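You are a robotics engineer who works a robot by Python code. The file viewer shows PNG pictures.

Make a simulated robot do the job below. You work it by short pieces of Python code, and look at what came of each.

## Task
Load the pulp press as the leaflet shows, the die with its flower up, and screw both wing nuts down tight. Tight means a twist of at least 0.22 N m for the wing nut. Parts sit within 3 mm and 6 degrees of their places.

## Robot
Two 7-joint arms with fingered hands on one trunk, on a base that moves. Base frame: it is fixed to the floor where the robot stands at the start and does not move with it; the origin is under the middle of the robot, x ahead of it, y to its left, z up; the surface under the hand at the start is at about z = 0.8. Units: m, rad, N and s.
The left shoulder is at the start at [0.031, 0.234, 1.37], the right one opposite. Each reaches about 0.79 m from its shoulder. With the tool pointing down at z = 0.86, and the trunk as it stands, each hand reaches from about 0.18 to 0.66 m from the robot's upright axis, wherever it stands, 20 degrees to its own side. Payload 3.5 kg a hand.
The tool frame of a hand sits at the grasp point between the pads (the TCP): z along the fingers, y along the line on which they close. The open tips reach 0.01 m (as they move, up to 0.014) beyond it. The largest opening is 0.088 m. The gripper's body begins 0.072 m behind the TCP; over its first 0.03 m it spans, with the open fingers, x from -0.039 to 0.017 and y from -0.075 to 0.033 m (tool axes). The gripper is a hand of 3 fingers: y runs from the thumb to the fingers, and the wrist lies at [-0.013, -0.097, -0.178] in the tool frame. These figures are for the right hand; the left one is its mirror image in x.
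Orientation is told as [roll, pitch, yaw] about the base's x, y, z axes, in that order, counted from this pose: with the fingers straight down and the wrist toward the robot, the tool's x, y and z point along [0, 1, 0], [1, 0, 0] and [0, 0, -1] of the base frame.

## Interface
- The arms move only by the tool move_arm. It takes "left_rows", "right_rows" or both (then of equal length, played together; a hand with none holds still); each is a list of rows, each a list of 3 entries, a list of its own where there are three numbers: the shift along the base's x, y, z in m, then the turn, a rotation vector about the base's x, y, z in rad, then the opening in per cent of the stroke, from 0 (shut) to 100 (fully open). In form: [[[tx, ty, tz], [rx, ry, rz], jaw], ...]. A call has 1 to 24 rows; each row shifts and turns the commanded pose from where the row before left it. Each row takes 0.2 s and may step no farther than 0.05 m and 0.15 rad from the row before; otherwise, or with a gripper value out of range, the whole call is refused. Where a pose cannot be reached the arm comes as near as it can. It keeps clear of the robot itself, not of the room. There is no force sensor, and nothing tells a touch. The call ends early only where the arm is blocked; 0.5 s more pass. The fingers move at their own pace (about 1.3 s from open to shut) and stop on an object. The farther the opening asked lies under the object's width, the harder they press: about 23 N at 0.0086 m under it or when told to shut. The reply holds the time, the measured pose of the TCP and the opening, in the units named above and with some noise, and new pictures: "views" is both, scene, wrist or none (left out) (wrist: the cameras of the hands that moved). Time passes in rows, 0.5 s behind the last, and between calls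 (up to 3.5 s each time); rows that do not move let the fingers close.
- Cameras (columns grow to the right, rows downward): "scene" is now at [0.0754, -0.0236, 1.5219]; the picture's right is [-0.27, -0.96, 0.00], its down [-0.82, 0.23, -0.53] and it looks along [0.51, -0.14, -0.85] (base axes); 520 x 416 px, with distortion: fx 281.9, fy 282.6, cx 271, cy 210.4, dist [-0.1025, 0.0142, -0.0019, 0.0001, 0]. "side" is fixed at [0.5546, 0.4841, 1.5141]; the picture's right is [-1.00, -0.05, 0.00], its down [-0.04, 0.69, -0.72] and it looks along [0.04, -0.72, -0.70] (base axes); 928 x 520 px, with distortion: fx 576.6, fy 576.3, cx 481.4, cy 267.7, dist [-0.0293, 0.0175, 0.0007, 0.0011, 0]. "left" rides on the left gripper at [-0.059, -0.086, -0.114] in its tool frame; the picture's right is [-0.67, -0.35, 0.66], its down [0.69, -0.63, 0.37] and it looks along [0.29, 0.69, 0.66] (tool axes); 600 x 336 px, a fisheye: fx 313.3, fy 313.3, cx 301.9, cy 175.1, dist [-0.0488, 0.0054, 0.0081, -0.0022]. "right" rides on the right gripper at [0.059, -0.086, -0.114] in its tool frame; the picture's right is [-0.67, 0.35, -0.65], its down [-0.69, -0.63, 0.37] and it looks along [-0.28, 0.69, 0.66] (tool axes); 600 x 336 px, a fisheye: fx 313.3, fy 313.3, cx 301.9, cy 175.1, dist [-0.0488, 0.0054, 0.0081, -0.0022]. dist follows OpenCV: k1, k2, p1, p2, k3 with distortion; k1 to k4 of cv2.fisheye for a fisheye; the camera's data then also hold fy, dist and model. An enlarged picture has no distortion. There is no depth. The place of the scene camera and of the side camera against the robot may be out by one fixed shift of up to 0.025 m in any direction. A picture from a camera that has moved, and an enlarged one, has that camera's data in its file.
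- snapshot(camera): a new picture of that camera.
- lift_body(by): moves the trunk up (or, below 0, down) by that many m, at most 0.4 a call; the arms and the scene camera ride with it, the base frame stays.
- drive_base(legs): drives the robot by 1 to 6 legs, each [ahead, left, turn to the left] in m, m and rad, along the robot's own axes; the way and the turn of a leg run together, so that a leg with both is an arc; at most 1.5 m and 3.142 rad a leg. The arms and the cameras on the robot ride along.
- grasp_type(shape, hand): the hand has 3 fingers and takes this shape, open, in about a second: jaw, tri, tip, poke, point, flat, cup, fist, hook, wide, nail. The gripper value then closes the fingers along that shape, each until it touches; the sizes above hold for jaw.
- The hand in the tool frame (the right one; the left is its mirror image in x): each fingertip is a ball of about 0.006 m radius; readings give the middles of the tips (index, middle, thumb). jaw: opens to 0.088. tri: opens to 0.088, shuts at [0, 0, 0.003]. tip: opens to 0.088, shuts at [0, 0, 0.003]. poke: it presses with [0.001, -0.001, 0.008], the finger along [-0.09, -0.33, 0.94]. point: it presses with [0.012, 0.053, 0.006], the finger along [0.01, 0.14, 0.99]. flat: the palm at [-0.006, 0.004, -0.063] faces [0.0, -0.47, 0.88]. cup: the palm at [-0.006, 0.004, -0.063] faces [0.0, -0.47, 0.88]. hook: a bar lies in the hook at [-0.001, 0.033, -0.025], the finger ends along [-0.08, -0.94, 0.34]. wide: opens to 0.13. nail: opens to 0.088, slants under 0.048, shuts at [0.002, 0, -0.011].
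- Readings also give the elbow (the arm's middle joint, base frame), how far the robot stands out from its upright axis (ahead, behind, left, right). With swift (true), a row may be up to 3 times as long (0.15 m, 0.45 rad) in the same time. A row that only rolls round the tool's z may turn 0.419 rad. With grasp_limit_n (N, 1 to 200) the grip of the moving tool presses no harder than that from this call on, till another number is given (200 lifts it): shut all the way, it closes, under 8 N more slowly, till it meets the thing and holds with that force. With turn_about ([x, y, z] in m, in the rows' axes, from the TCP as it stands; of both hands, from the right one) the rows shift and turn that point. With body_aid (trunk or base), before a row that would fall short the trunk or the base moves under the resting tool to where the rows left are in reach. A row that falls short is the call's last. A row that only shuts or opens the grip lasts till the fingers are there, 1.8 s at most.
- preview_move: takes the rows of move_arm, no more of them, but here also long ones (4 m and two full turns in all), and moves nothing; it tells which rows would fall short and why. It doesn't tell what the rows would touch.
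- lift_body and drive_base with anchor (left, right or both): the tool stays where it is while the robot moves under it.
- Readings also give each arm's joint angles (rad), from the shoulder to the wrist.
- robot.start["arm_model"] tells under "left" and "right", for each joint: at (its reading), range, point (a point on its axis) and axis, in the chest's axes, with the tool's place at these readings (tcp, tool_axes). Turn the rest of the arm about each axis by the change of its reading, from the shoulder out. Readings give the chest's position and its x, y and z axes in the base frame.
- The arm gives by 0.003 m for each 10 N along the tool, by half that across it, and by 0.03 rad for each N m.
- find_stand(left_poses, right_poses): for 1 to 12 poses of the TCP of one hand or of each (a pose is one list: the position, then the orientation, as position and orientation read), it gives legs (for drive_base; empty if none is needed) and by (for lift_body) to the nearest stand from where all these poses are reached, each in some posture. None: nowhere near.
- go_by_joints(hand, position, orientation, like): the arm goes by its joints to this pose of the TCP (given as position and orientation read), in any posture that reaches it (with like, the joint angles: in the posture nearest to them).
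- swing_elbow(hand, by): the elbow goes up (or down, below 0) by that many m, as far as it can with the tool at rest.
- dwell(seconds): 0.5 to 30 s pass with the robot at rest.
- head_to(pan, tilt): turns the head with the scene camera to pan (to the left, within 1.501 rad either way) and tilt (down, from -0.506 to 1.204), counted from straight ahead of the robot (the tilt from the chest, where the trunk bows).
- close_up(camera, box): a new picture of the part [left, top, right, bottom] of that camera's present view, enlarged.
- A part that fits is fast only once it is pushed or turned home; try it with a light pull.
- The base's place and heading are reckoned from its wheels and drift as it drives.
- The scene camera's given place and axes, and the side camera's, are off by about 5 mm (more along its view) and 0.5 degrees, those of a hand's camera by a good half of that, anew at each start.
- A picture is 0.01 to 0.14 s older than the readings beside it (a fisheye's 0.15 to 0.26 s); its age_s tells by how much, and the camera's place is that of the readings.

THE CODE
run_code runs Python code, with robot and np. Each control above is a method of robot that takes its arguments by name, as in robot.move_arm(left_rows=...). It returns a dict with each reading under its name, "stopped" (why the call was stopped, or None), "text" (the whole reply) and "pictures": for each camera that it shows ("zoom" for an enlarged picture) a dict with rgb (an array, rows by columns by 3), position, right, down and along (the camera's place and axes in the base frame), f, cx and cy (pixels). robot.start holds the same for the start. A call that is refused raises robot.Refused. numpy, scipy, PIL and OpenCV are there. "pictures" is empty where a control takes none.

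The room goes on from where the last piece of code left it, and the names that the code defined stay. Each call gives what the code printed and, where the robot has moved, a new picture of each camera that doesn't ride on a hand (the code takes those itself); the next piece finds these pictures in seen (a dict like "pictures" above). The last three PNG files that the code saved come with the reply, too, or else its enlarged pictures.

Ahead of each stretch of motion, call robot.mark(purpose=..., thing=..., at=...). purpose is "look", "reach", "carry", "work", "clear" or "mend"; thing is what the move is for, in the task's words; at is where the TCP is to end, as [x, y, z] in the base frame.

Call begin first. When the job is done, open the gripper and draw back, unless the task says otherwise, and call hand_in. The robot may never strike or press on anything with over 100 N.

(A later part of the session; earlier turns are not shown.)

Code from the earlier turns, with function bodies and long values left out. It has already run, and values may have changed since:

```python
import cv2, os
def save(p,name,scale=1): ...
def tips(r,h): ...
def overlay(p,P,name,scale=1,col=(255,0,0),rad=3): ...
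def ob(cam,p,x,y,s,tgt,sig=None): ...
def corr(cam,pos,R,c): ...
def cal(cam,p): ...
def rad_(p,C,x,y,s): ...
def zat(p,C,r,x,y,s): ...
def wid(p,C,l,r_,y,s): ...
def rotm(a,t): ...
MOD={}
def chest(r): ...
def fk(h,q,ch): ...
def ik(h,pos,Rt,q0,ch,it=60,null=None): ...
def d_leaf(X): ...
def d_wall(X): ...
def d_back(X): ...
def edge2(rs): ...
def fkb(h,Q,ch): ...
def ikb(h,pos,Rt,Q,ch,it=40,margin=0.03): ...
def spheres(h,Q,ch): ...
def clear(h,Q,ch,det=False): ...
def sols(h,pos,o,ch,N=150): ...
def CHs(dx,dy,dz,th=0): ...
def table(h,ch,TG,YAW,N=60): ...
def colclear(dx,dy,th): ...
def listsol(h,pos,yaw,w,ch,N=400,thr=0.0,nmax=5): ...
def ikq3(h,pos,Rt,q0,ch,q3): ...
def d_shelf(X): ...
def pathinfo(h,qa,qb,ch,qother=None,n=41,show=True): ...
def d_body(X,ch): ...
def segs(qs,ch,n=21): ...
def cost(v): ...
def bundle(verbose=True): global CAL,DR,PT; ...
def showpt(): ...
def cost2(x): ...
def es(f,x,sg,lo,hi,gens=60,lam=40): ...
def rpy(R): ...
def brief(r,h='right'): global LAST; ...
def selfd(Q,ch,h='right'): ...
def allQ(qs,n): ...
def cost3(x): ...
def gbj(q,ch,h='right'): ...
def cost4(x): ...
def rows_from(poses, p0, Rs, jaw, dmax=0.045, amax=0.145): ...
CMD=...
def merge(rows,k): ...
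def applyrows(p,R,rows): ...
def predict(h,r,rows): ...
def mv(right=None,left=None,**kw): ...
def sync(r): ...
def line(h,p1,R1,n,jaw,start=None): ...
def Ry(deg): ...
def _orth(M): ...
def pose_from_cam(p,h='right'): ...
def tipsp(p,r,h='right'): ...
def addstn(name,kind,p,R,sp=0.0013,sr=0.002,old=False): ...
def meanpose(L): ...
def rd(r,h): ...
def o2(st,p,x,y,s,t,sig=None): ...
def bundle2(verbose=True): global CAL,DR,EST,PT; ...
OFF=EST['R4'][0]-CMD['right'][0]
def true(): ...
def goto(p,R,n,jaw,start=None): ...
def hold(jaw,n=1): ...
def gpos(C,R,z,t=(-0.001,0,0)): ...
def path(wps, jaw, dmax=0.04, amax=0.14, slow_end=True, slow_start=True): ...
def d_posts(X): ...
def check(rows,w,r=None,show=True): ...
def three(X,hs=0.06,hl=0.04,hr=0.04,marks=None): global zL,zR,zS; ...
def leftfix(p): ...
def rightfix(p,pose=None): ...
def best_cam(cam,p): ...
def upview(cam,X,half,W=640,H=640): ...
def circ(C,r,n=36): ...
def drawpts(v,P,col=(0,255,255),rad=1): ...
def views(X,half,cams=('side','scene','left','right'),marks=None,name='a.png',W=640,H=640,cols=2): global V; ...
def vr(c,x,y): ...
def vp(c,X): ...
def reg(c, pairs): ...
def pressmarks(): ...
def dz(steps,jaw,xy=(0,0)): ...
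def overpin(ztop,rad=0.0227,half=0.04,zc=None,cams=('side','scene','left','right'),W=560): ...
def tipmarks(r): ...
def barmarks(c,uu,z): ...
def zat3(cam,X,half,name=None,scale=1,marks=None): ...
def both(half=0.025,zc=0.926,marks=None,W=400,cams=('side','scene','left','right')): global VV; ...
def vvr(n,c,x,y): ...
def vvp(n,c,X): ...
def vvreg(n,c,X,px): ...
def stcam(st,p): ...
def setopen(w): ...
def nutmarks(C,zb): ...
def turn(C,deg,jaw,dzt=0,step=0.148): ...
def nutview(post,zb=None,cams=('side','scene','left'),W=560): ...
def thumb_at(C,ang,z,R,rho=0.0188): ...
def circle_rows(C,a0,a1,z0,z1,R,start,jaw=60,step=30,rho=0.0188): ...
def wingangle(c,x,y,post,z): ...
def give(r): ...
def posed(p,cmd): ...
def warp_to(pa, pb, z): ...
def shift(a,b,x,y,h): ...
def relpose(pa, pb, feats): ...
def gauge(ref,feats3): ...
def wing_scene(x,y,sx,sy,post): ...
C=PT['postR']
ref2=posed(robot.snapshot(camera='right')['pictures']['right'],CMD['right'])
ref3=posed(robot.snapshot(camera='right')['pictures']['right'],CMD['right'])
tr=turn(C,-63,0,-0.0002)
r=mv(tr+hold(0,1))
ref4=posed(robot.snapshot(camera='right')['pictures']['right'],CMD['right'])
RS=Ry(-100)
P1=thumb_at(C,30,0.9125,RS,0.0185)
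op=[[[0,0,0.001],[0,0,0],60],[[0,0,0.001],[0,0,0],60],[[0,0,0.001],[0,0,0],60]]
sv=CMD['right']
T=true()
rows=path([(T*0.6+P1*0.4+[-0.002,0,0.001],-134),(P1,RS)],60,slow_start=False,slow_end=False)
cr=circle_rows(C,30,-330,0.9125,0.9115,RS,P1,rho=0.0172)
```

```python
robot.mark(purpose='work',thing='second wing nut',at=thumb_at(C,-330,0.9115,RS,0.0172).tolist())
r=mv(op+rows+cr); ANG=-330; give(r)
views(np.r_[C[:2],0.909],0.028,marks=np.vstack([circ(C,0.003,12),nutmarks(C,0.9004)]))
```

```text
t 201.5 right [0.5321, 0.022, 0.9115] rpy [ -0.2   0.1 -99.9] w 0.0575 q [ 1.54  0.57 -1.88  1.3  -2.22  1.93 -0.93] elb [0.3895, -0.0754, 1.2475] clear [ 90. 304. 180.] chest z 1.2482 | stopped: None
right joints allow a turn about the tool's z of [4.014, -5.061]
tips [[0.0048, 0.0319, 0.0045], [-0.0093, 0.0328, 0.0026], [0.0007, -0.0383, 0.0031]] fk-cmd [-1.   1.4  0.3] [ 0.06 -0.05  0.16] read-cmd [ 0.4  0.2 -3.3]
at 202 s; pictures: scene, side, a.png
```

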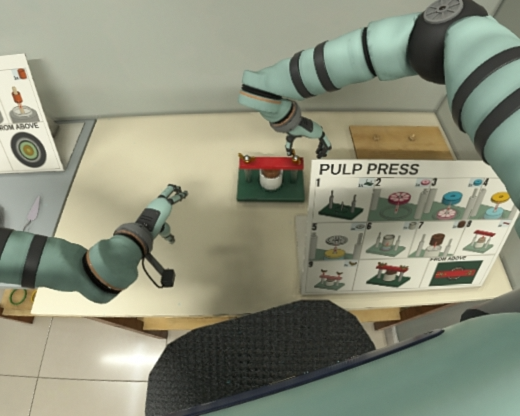

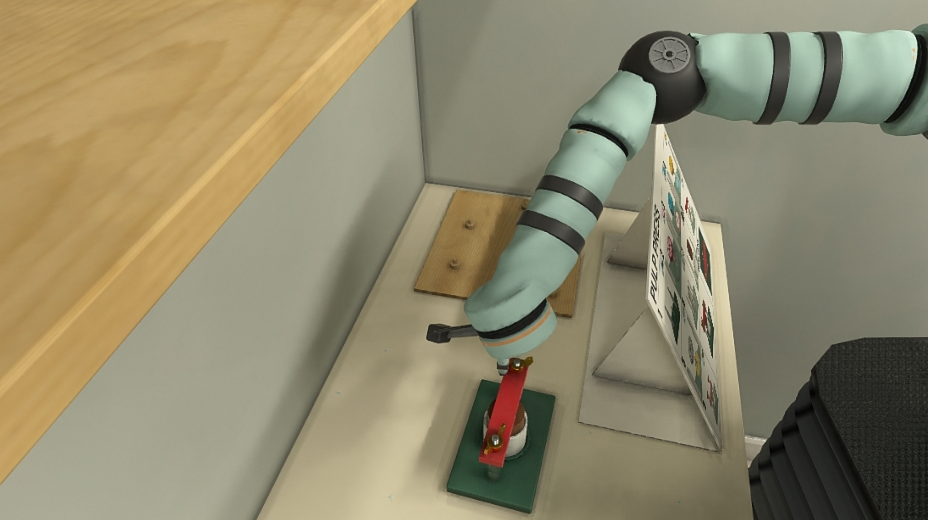

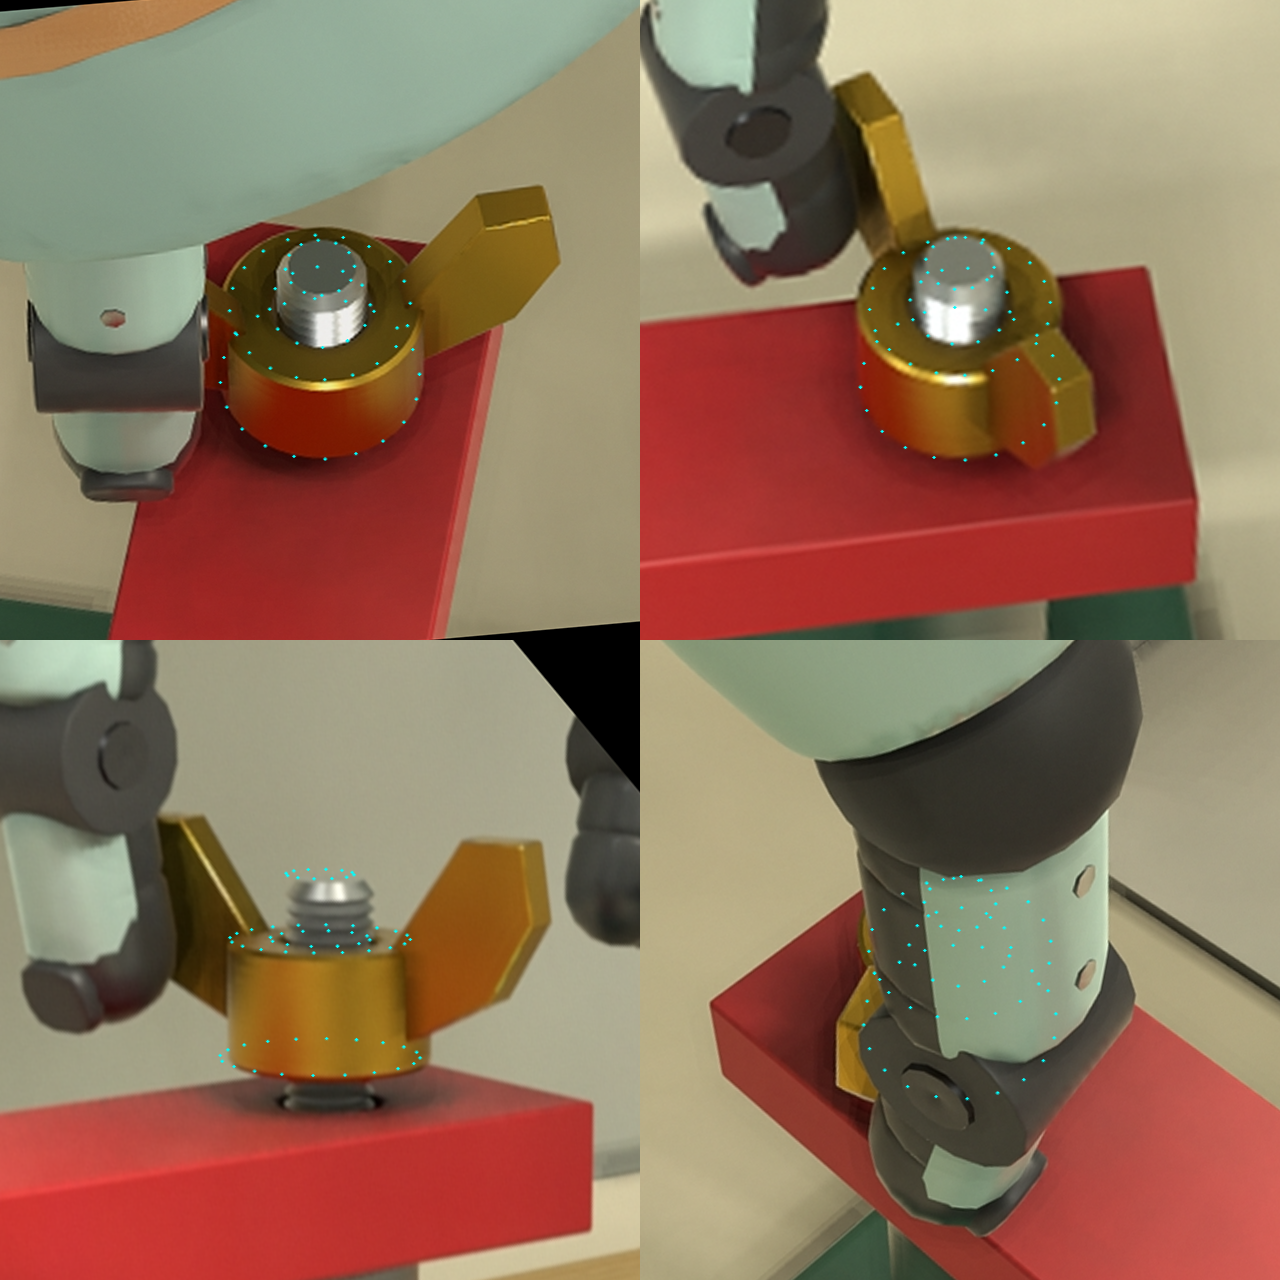

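```python
print(wingangle('side',512,205,'postR',0.9209),wingangle('scene',866,100,'postR',0.9209))
cr=circle_rows(C,ANG,ANG-720,0.9115,0.9100,RS,true(),rho=0.0172)
robot.mark(purpose='work',thing='second wing nut',at=thumb_at(C,ANG-720,0.91,RS,0.0172).tolist())
r=mv(cr); ANG-=720; give(r)
views(np.r_[C[:2],0.909],0.028,marks=np.vstack([circ(C,0.003,12),nutmarks(C,0.8979)]))
```

```text
(np.float64(-171.1), np.float64(0.017)) (np.float64(7.4), np.float64(0.0172))
t 207.4 right [0.5324, 0.0226, 0.9091] rpy [ -0.2   0.1 -99.9] w 0.0558 q [ 1.54  0.57 -1.89  1.3  -2.22  1.92 -0.92] elb [0.387, -0.0743, 1.246] clear [ 89. 304. 180.] chest z 1.2466 | stopped: None
right joints allow a turn about the tool's z of [4.014, -5.061]
tips [[0.0048, 0.0319, 0.0045], [-0.0093, 0.0328, 0.0026], [-0.0002, -0.0369, 0.0029]] fk-cmd [-1.1  0.8 -1.6] [ 0.07 -0.04  0.13] read-cmd [ 0.7  0.8 -4.2]
at 208 s; pictures: scene, side, a.png
```

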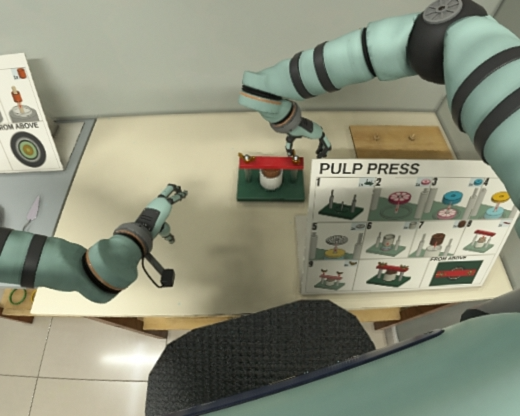

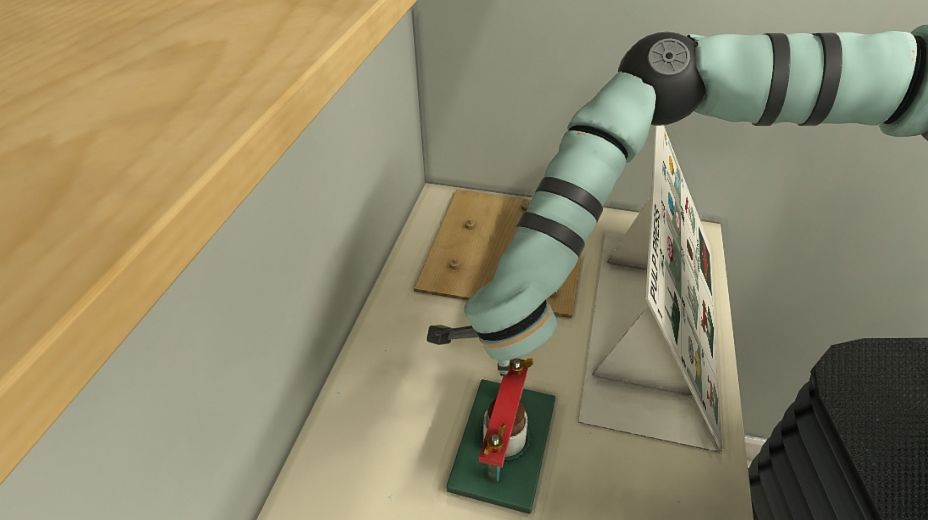

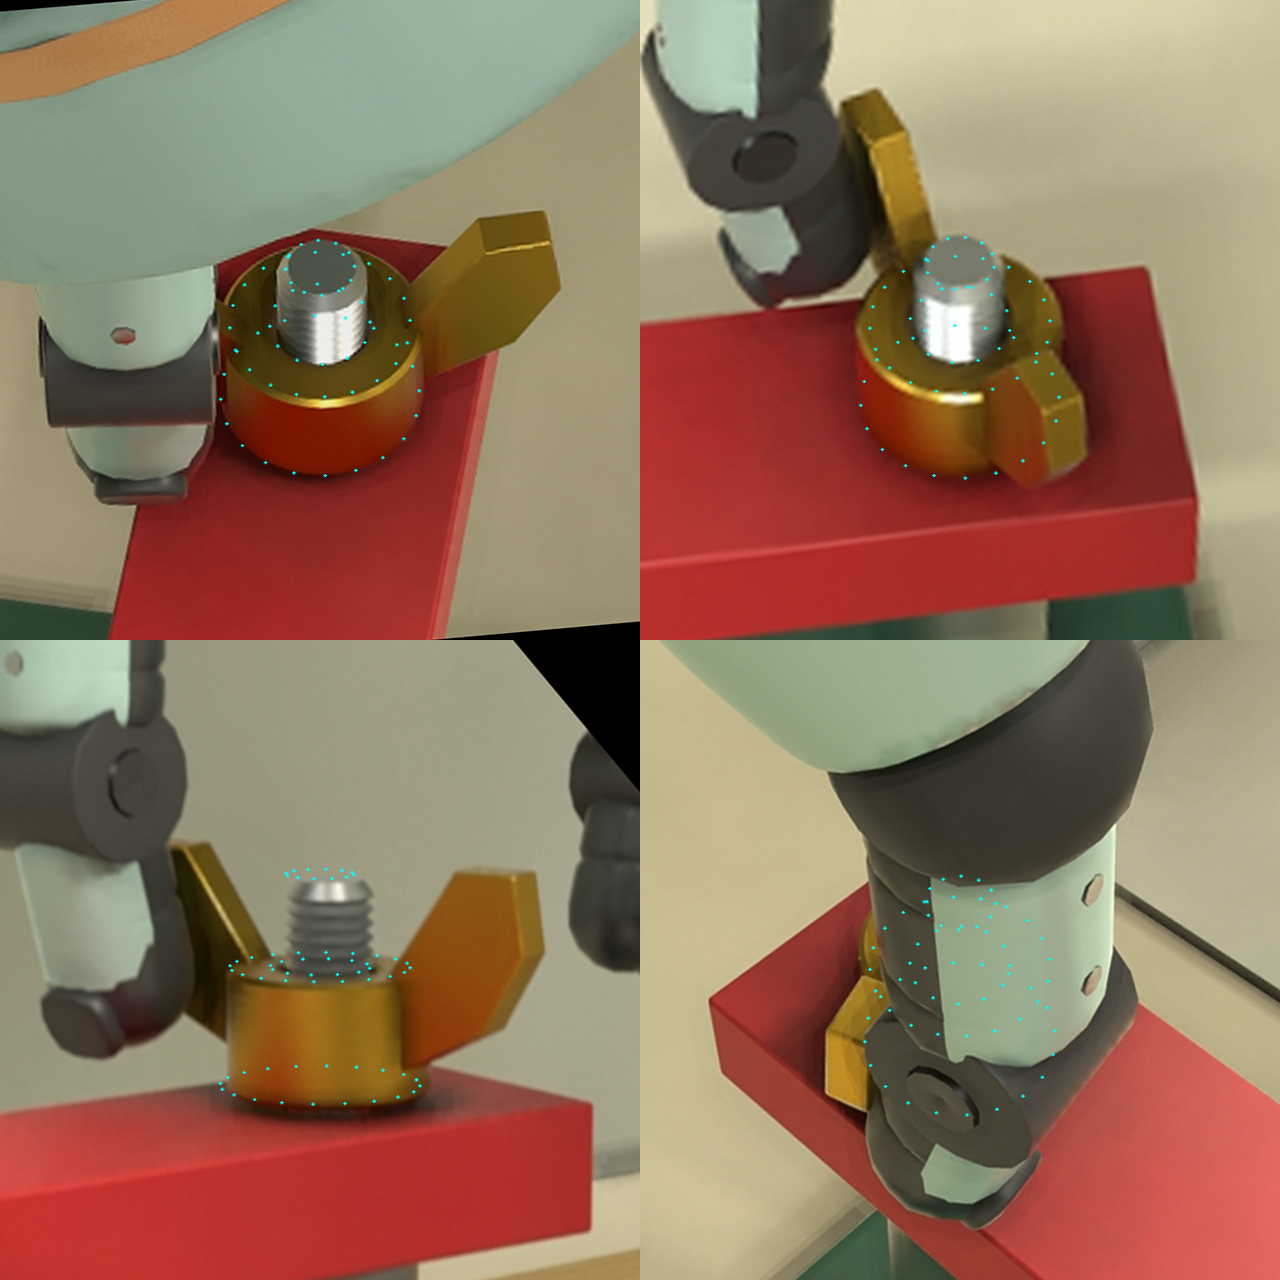

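```python
print(wingangle('side',515,232,'postR',0.9184),wingangle('scene',871,116,'postR',0.9184))
cr=circle_rows(C,ANG,ANG-240,0.9100,0.9095,RS,true(),rho=0.0172); p_=thumb_at(C,ANG-240,0.9095,RS,0.0172)
cr+=circle_rows(C,ANG-240,ANG-295,0.9095,0.9095,RS,p_,rho=0.0172,step=19)
robot.mark(purpose='work',thing='second wing nut',at=thumb_at(C,ANG-295,0.9095,RS,0.0172).tolist())
r=mv(cr+hold(60,1)); ANG-=295; give(r); print(ANG%360)
views(np.r_[C[:2],0.909],0.032,marks=np.vstack([circ(C,0.003,12)]))
```

```text
(np.float64(-174.7), np.float64(0.0171)) (np.float64(5.6), np.float64(0.0173))
t 211.3 right [0.5148, 0.0316, 0.9087] rpy [ -0.1   0.1 -99.9] w 0.0551 q [ 1.52  0.58 -1.86  1.37 -2.25  1.96 -0.87] elb [0.3864, -0.0738, 1.2455] clear [ 78. 304. 198.] chest z 1.2486 | stopped: None
right joints allow a turn about the tool's z of [4.014, -1.571]
tips [[0.0048, 0.0319, 0.0045], [-0.0093, 0.0328, 0.0026], [-0.0011, -0.0362, 0.0023]] fk-cmd [-1.9  0.2 -1.6] [ 0.01 -0.03  0.12] read-cmd [-0.5  1.3 -4.1]
95
at 212 s; pictures: scene, side, a.png
```

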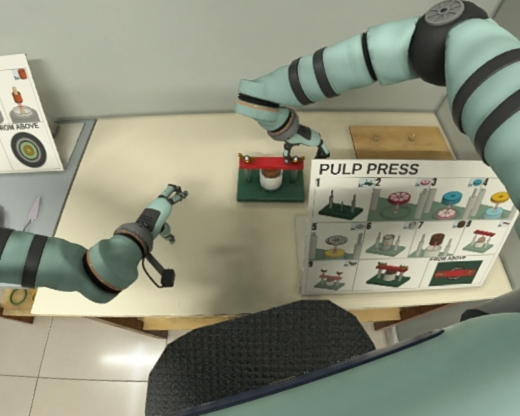

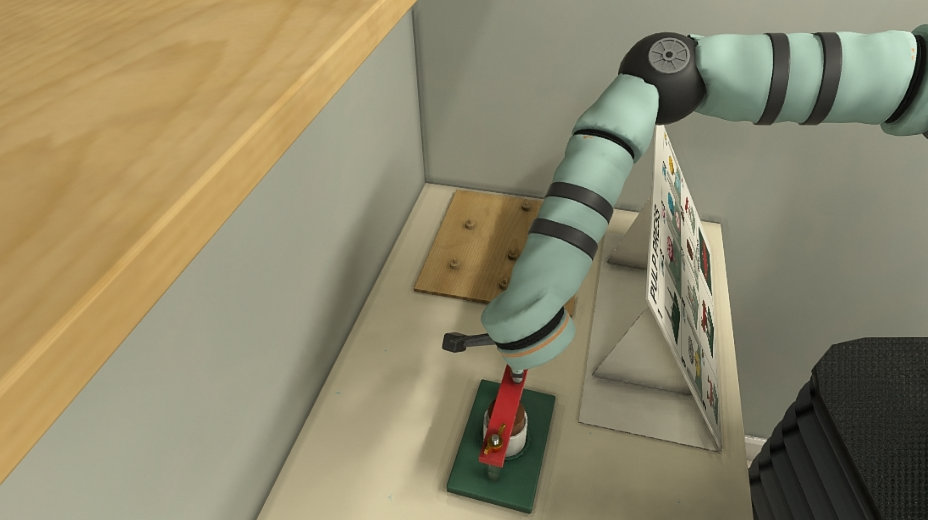

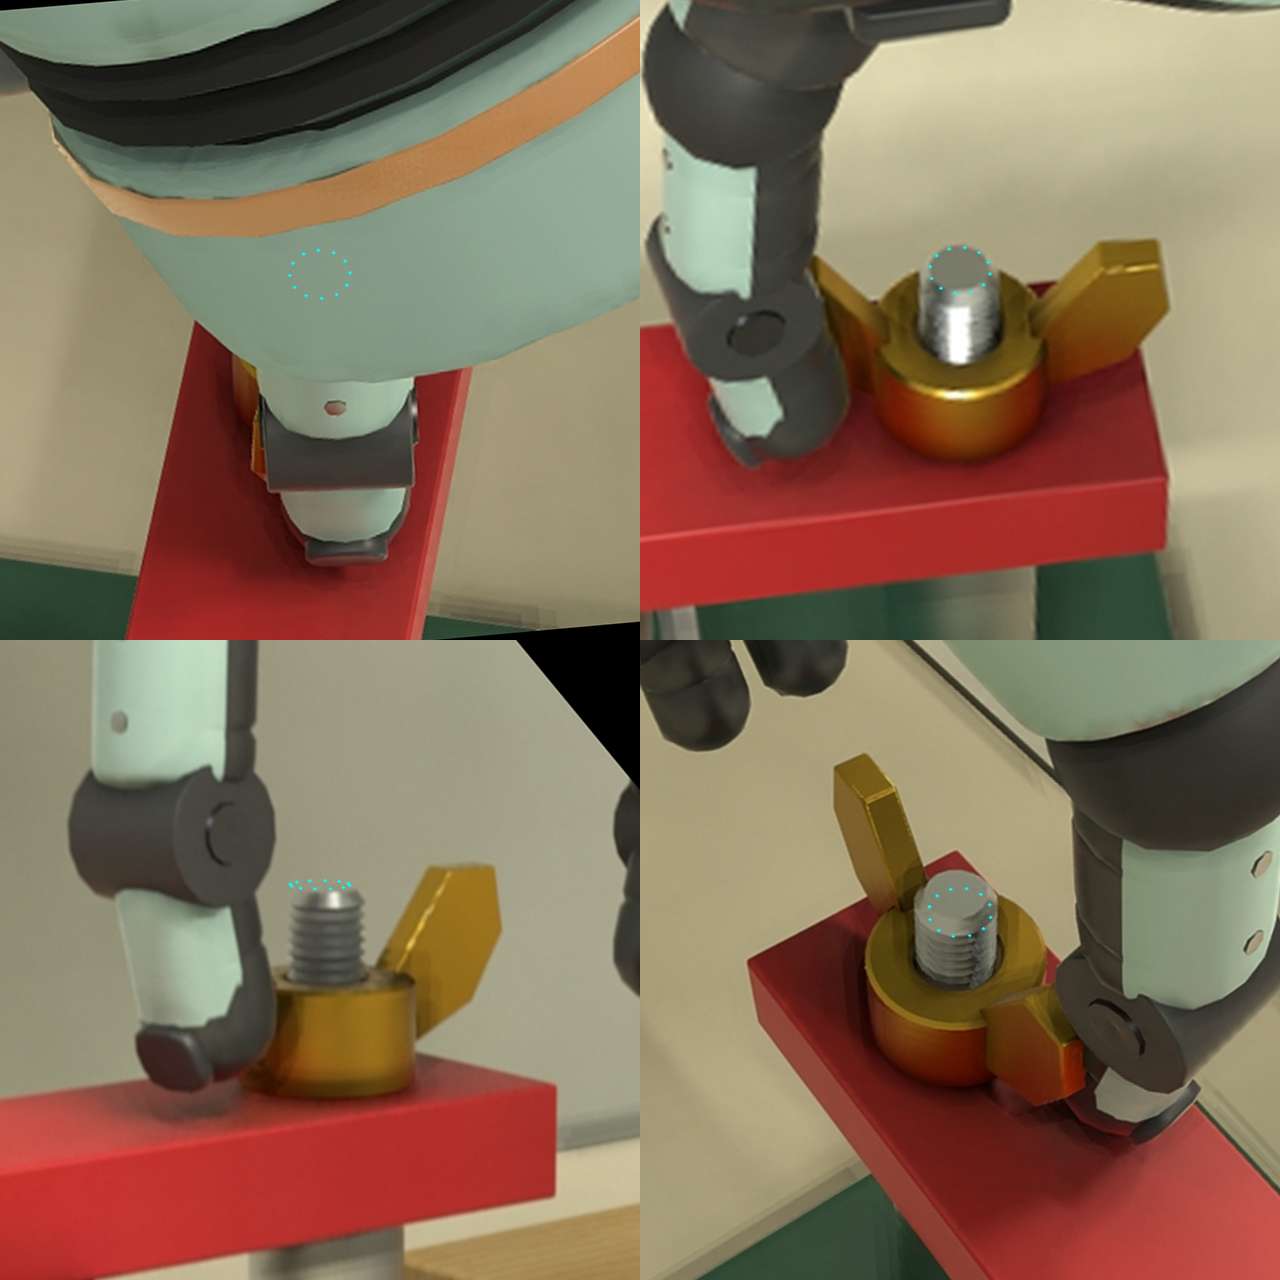

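```python
print(wing_scene(1130,254,959,267,'postR'))
TH=np.array([0,-0.035,0.002])
cr=circle_rows(C,ANG,ANG-30,0.9095,0.9095,RS,true(),rho=0.0172,step=10)
robot.mark(purpose='work',thing='second wing nut',at=thumb_at(C,ANG-30,0.9095,RS,0.0172).tolist())
r=mv(cr+hold(60,1),grasp_limit_n=200); ANG-=30; give(r); print(ANG%360)
views(np.r_[C[:2],0.909],0.032,marks=np.vstack([circ(C,0.003,12)]))
```

```text
(np.float64(-106.4), np.float64(0.017))
t 212.6 right [0.5249, 0.0274, 0.9099] rpy [ -0.2   0.1 -99.9] w 0.0547 q [ 1.52  0.57 -1.87  1.33 -2.24  1.95 -0.9 ] elb [0.384, -0.0726, 1.2457] clear [ 84. 304. 189.] chest z 1.2486 | stopped: None
right joints allow a turn about the tool's z of [4.014, -5.061]
tips [[0.0048, 0.0319, 0.0045], [-0.0093, 0.0328, 0.0026], [0.0003, -0.0325, 0.0032]] fk-cmd [-1.4  1.2 -1.4] [0.09 0.04 0.22] read-cmd [ 1.2  0.8 -2.9]
65
at 213 s; pictures: scene, side, a.png
```

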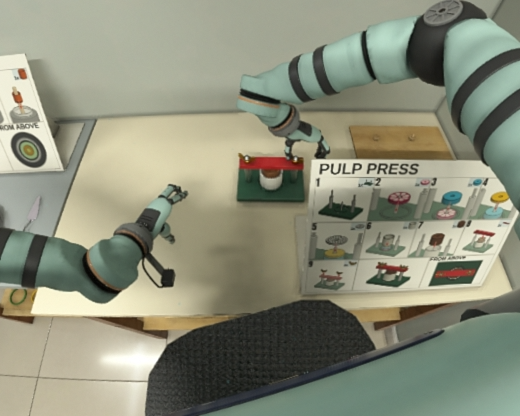

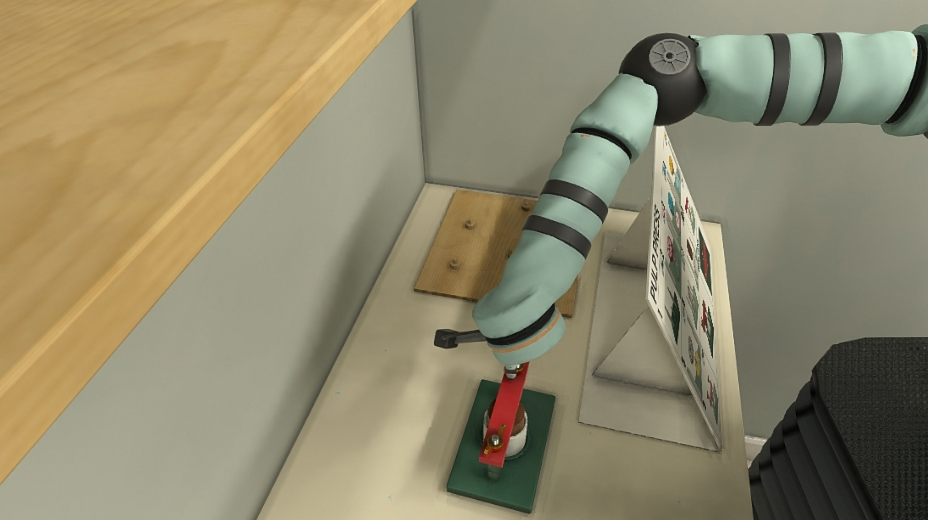

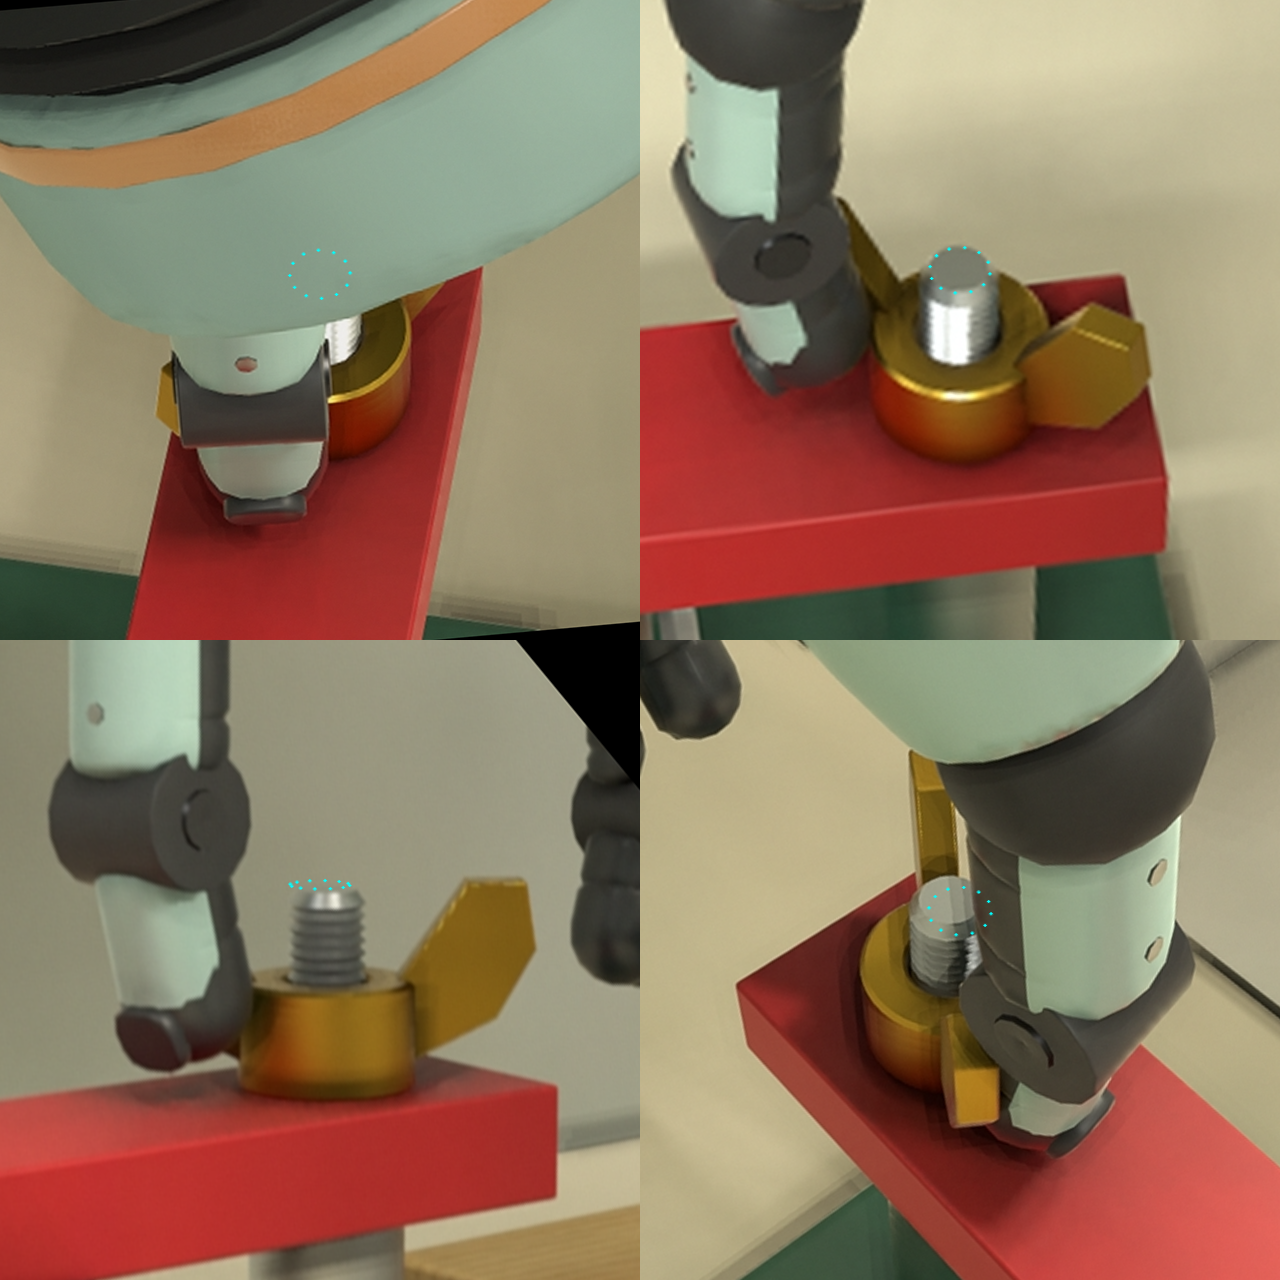

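```python
print(wing_scene(1110,327,959,267,'postR'))
TH=np.array([0,-0.0332,0.002])
cr=circle_rows(C,ANG,ANG-32,0.9095,0.9095,RS,true(),rho=0.0172,step=11)
robot.mark(purpose='work',thing='second wing nut',at=thumb_at(C,ANG-32,0.9095,RS,0.0172).tolist())
r=mv(cr+hold(60,1)); ANG-=32; give(r); print(ANG%360)
views(np.r_[C[:2],0.909],0.032,marks=np.vstack([circ(C,0.003,12)]))
```

```text
(np.float64(-139.7), np.float64(0.0169))
t 213.8 right [0.5326, 0.0238, 0.9081] rpy [ -0.2   0.1 -99.8] w 0.0542 q [ 1.52  0.56 -1.87  1.29 -2.24  1.94 -0.93] elb [0.3851, -0.0704, 1.2427] clear [ 86. 305. 182.] chest z 1.2475 | stopped: None
right joints allow a turn about the tool's z of [4.014, -5.061]
tips [[0.0048, 0.0319, 0.0045], [-0.0093, 0.0328, 0.0026], [-0.0026, -0.0347, 0.0011]] fk-cmd [-2.2  3.  -2.4] [ 0.04 -0.04  0.27] read-cmd [ 1.5  1.7 -4.7]
33
at 214 s; pictures: scene, side, a.png
```

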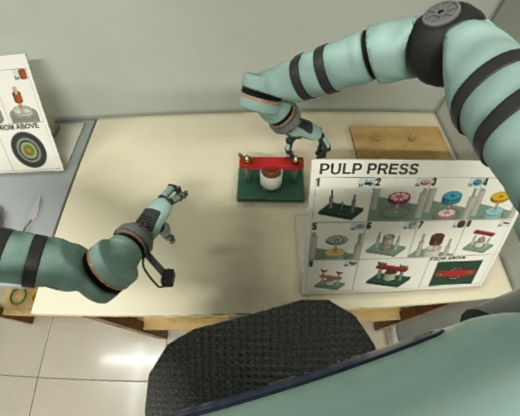

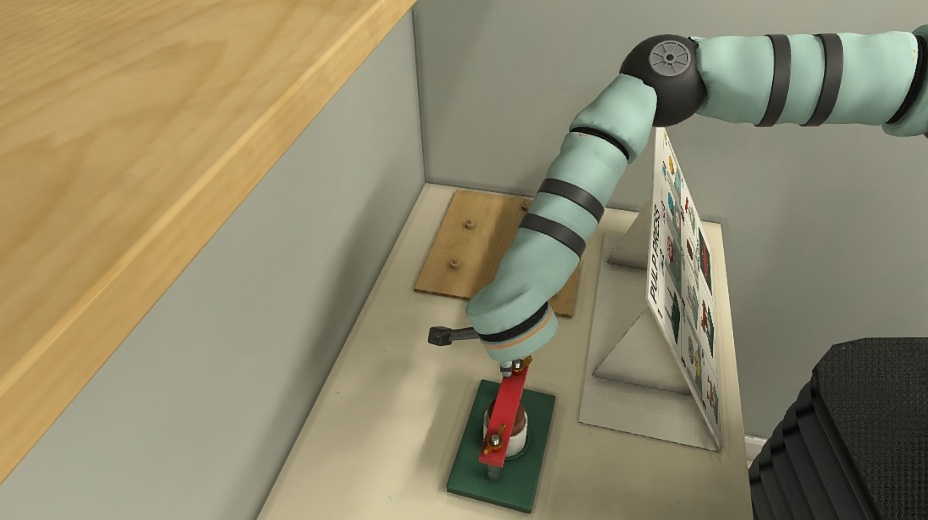

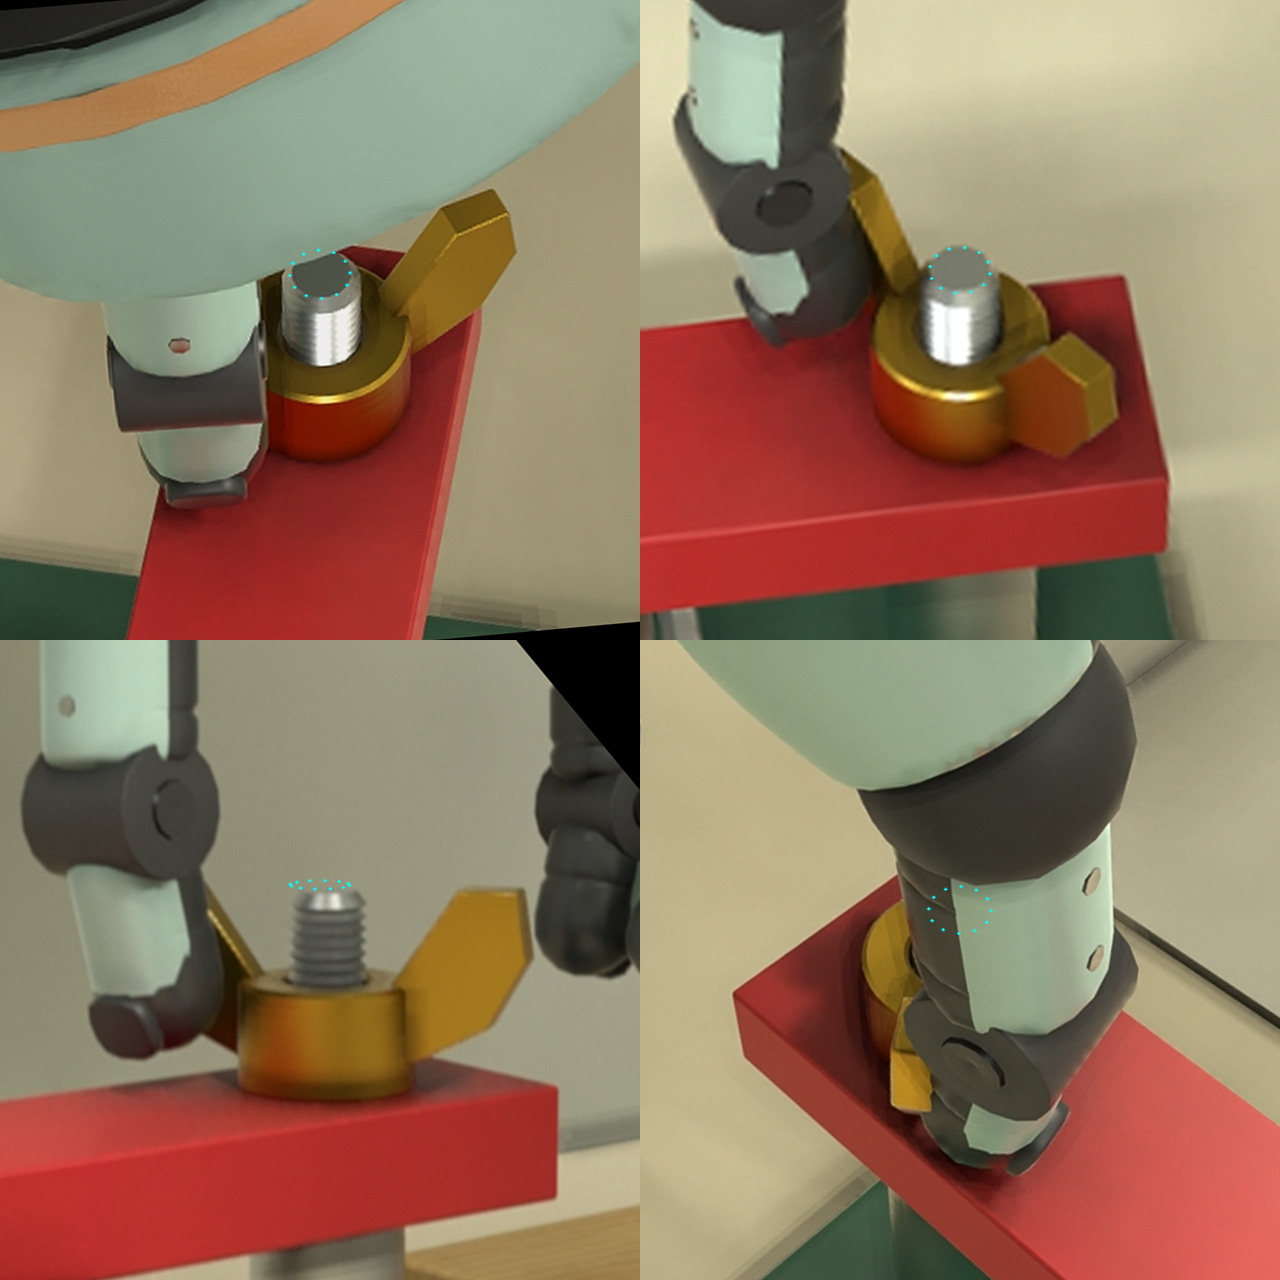

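```python
print(wing_scene(1080,358,960,267,'postR')); reg('side',[(C,(322,274))]); print(wingangle('side',472,212,'postR',0.917))
W0=-158; Y1=W0+43
G=gpos(C,Ry(Y1),0.915,(-0.0045,0,0)); T=true()
mid=T+[-0.003,0.010,0.0015]
rows=path([(mid,-103),(G,Y1)],60,slow_start=False)
for i,row in enumerate(rows): row[2]=float(np.interp(i,[0,len(rows)-1],[55,34]))
for (p,R),row in zip(applyrows(*CMD['right'],rows),rows):
    w=np.interp(row[2],[0,60],[0.0065,0.0326]); T_=p+OFF+np.array([[0.005,w,0.003],[-0.009,w,0.003],[0,-w,0.003]])@R.T-C
    print(row[2],np.degrees(np.arctan2(T_[:,1],T_[:,0])).round(0),(1000*np.hypot(T_[:,0],T_[:,1])).round(1))
sv=CMD['right']; CMD['right']=applyrows(*sv,rows)[-1]; tr=turn(C,-85,21); CMD['right']=sv
Q=check(rows+tr,0.03); print(robot.preview_move(right_rows=rows+tr)['text']); print(MOD['right'].keys(), robot.start['arm_model']['right'].get('range') if isinstance(robot.start['arm_model']['right'],dict) else '')
```

```text
(np.float64(-156.9), np.float64(0.0169))
(np.float64(-156.5), np.float64(0.0167))
55.0 [ -86. -105.   53.] [43.3 41.2 21.3]
44.5 [ -89. -115.   53.] [32.6 30.7 22.1]
34.0 [ -91. -127.   53.] [23.3 21.8 21.8]
0 [0.526 0.036 0.912] [ 1.52  0.53 -1.86  1.26 -2.22  1.98 -0.9 ] [ 87. 305. 181.] post 1 left 196
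1 [0.525 0.042 0.913] [ 1.52  0.51 -1.84  1.19 -2.18  2.02 -0.87] [ 92. 305. 175.] post 6 left 196
2 [0.524 0.047 0.914] [ 1.51  0.49 -1.83  1.14 -2.16  2.05 -0.85] [ 95. 305. 169.] post 3 left 195
3 [0.524 0.046 0.914] [ 1.49  0.47 -1.81  1.07 -2.13  2.09 -0.81] [ 98. 305. 160.] post 4 left 201
4 [0.524 0.046 0.914] [ 1.48  0.46 -1.78  1.   -2.09  2.13 -0.76] [101. 305. 153.] post 4 left 208
5 [0.523 0.045 0.914] [ 1.46  0.46 -1.76  0.94 -2.07  2.16 -0.71] [100. 305. 148.] post 5 left 215
6 [0.523 0.045 0.914] [ 1.44  0.45 -1.73  0.89 -2.04  2.19 -0.65] [ 96. 305. 145.] post 5 left 223
7 [0.522 0.044 0.914] [ 1.42  0.46 -1.69  0.84 -2.01  2.21 -0.57] [ 93. 304. 144.] post 6 left 231
8 [0.522 0.044 0.914] [ 1.4   0.46 -1.65  0.81 -1.98  2.22 -0.49] [ 89. 304. 145.] post 6 left 240
9 [0.521 0.044 0.914] [ 1.37  0.48 -1.6   0.79 -1.96  2.22 -0.39] [ 85. 304. 147.] post 6 left 245
10 [0.521 0.044 0.914] [ 1.35  0.5  -1.55  0.78 -1.93  2.2  -0.27] [ 81. 304. 144.] post 6 left 248
11 [0.52  0.044 0.914] [ 1.32  0.53 -1.48  0.8  -1.91  2.17 -0.14] [ 77. 304. 141.] post 6 left 242
12 [0.519 0.044 0.914] [ 1.28  0.56 -1.41  0.82 -1.88  2.13  0.  ] [ 72. 298. 140.] post 6 left 237
13 [0.519 0.044 0.914] [ 1.24  0.59 -1.34  0.86 -1.86  2.08  0.16] [ 66. 284. 140.] post 6 left 233
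every row is in reach
right fingertips at the last pose, as now bent (base frame): [[0.49, 0.047, 0.908], [0.494, 0.061, 0.909], [0.555, 0.031, 0.91]]
dict_keys(['at', 'rng', 'pt', 'ax', 'tcp', 'R']) [[-1.15192, 2.96706], [-0.40143, 2.56563], [-2.56563, 2.56563], [0.03491, 2.51327], [-2.86234, 2.86234], [-2.86234, 2.86234], [-3.00197, 3.00197]]
at 214 s; pictures: scene, side
```

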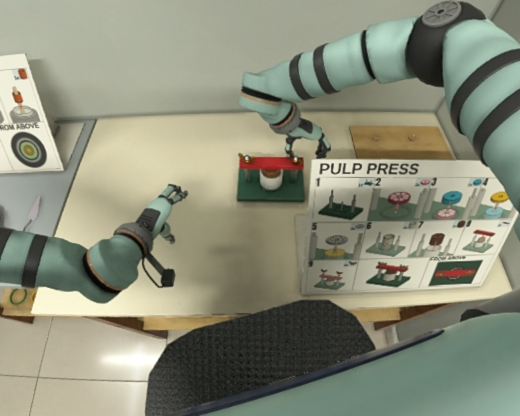

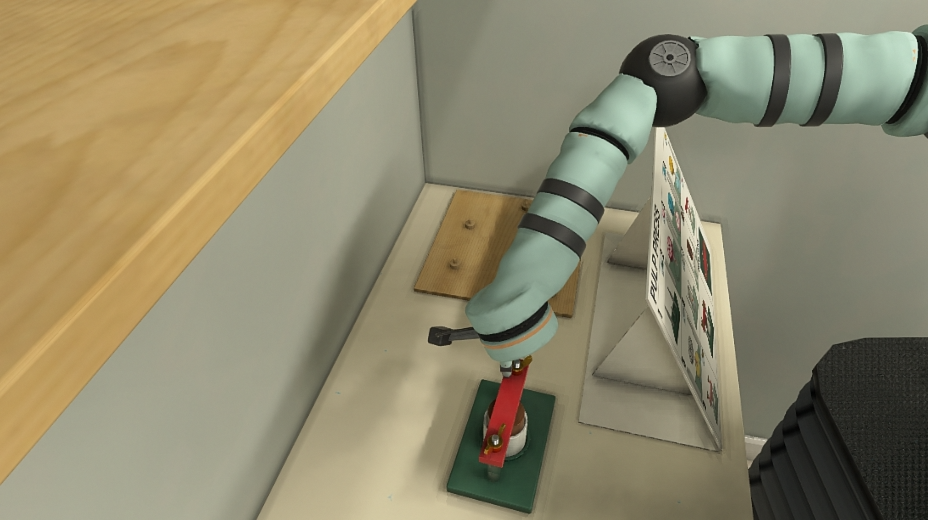

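```python
robot.mark(purpose='reach',thing='second wing nut',at=G.tolist())
r=mv(rows+[[[0,0,0],[0,0,0],21]]); give(r)
ref5=posed(robot.snapshot(camera='right')['pictures']['right'],CMD['right'])
save(cv2.resize(ref5['rgb'],None,fx=2,fy=2,interpolation=cv2.INTER_CUBIC),'b.png')
views(np.r_[C[:2],0.909],0.032,marks=np.vstack([circ(C,0.003,12)]))
```

```text
t 215.8 right [0.5278, 0.0449, 0.9123] rpy [   0.    -0.2 -114.9] w 0.0185 q [ 1.52  0.48 -1.83  1.13 -2.15  2.05 -0.84] elb [0.3888, -0.0489, 1.2327] clear [ 96. 303. 167.] chest z 1.2472 | stopped: None
right joints allow a turn about the tool's z of [3.665, -5.411]
tips [[0.0048, 0.0082, 0.0021], [-0.0089, 0.0147, 0.0027], [-0.0015, -0.0123, 0.0016]] fk-cmd [-0.7  1.5 -2. ] [-0.23 -0.19  0.04] read-cmd [ 1.2  1.3 -4. ]
at 216 s; pictures: scene, side, b.png, a.png
```

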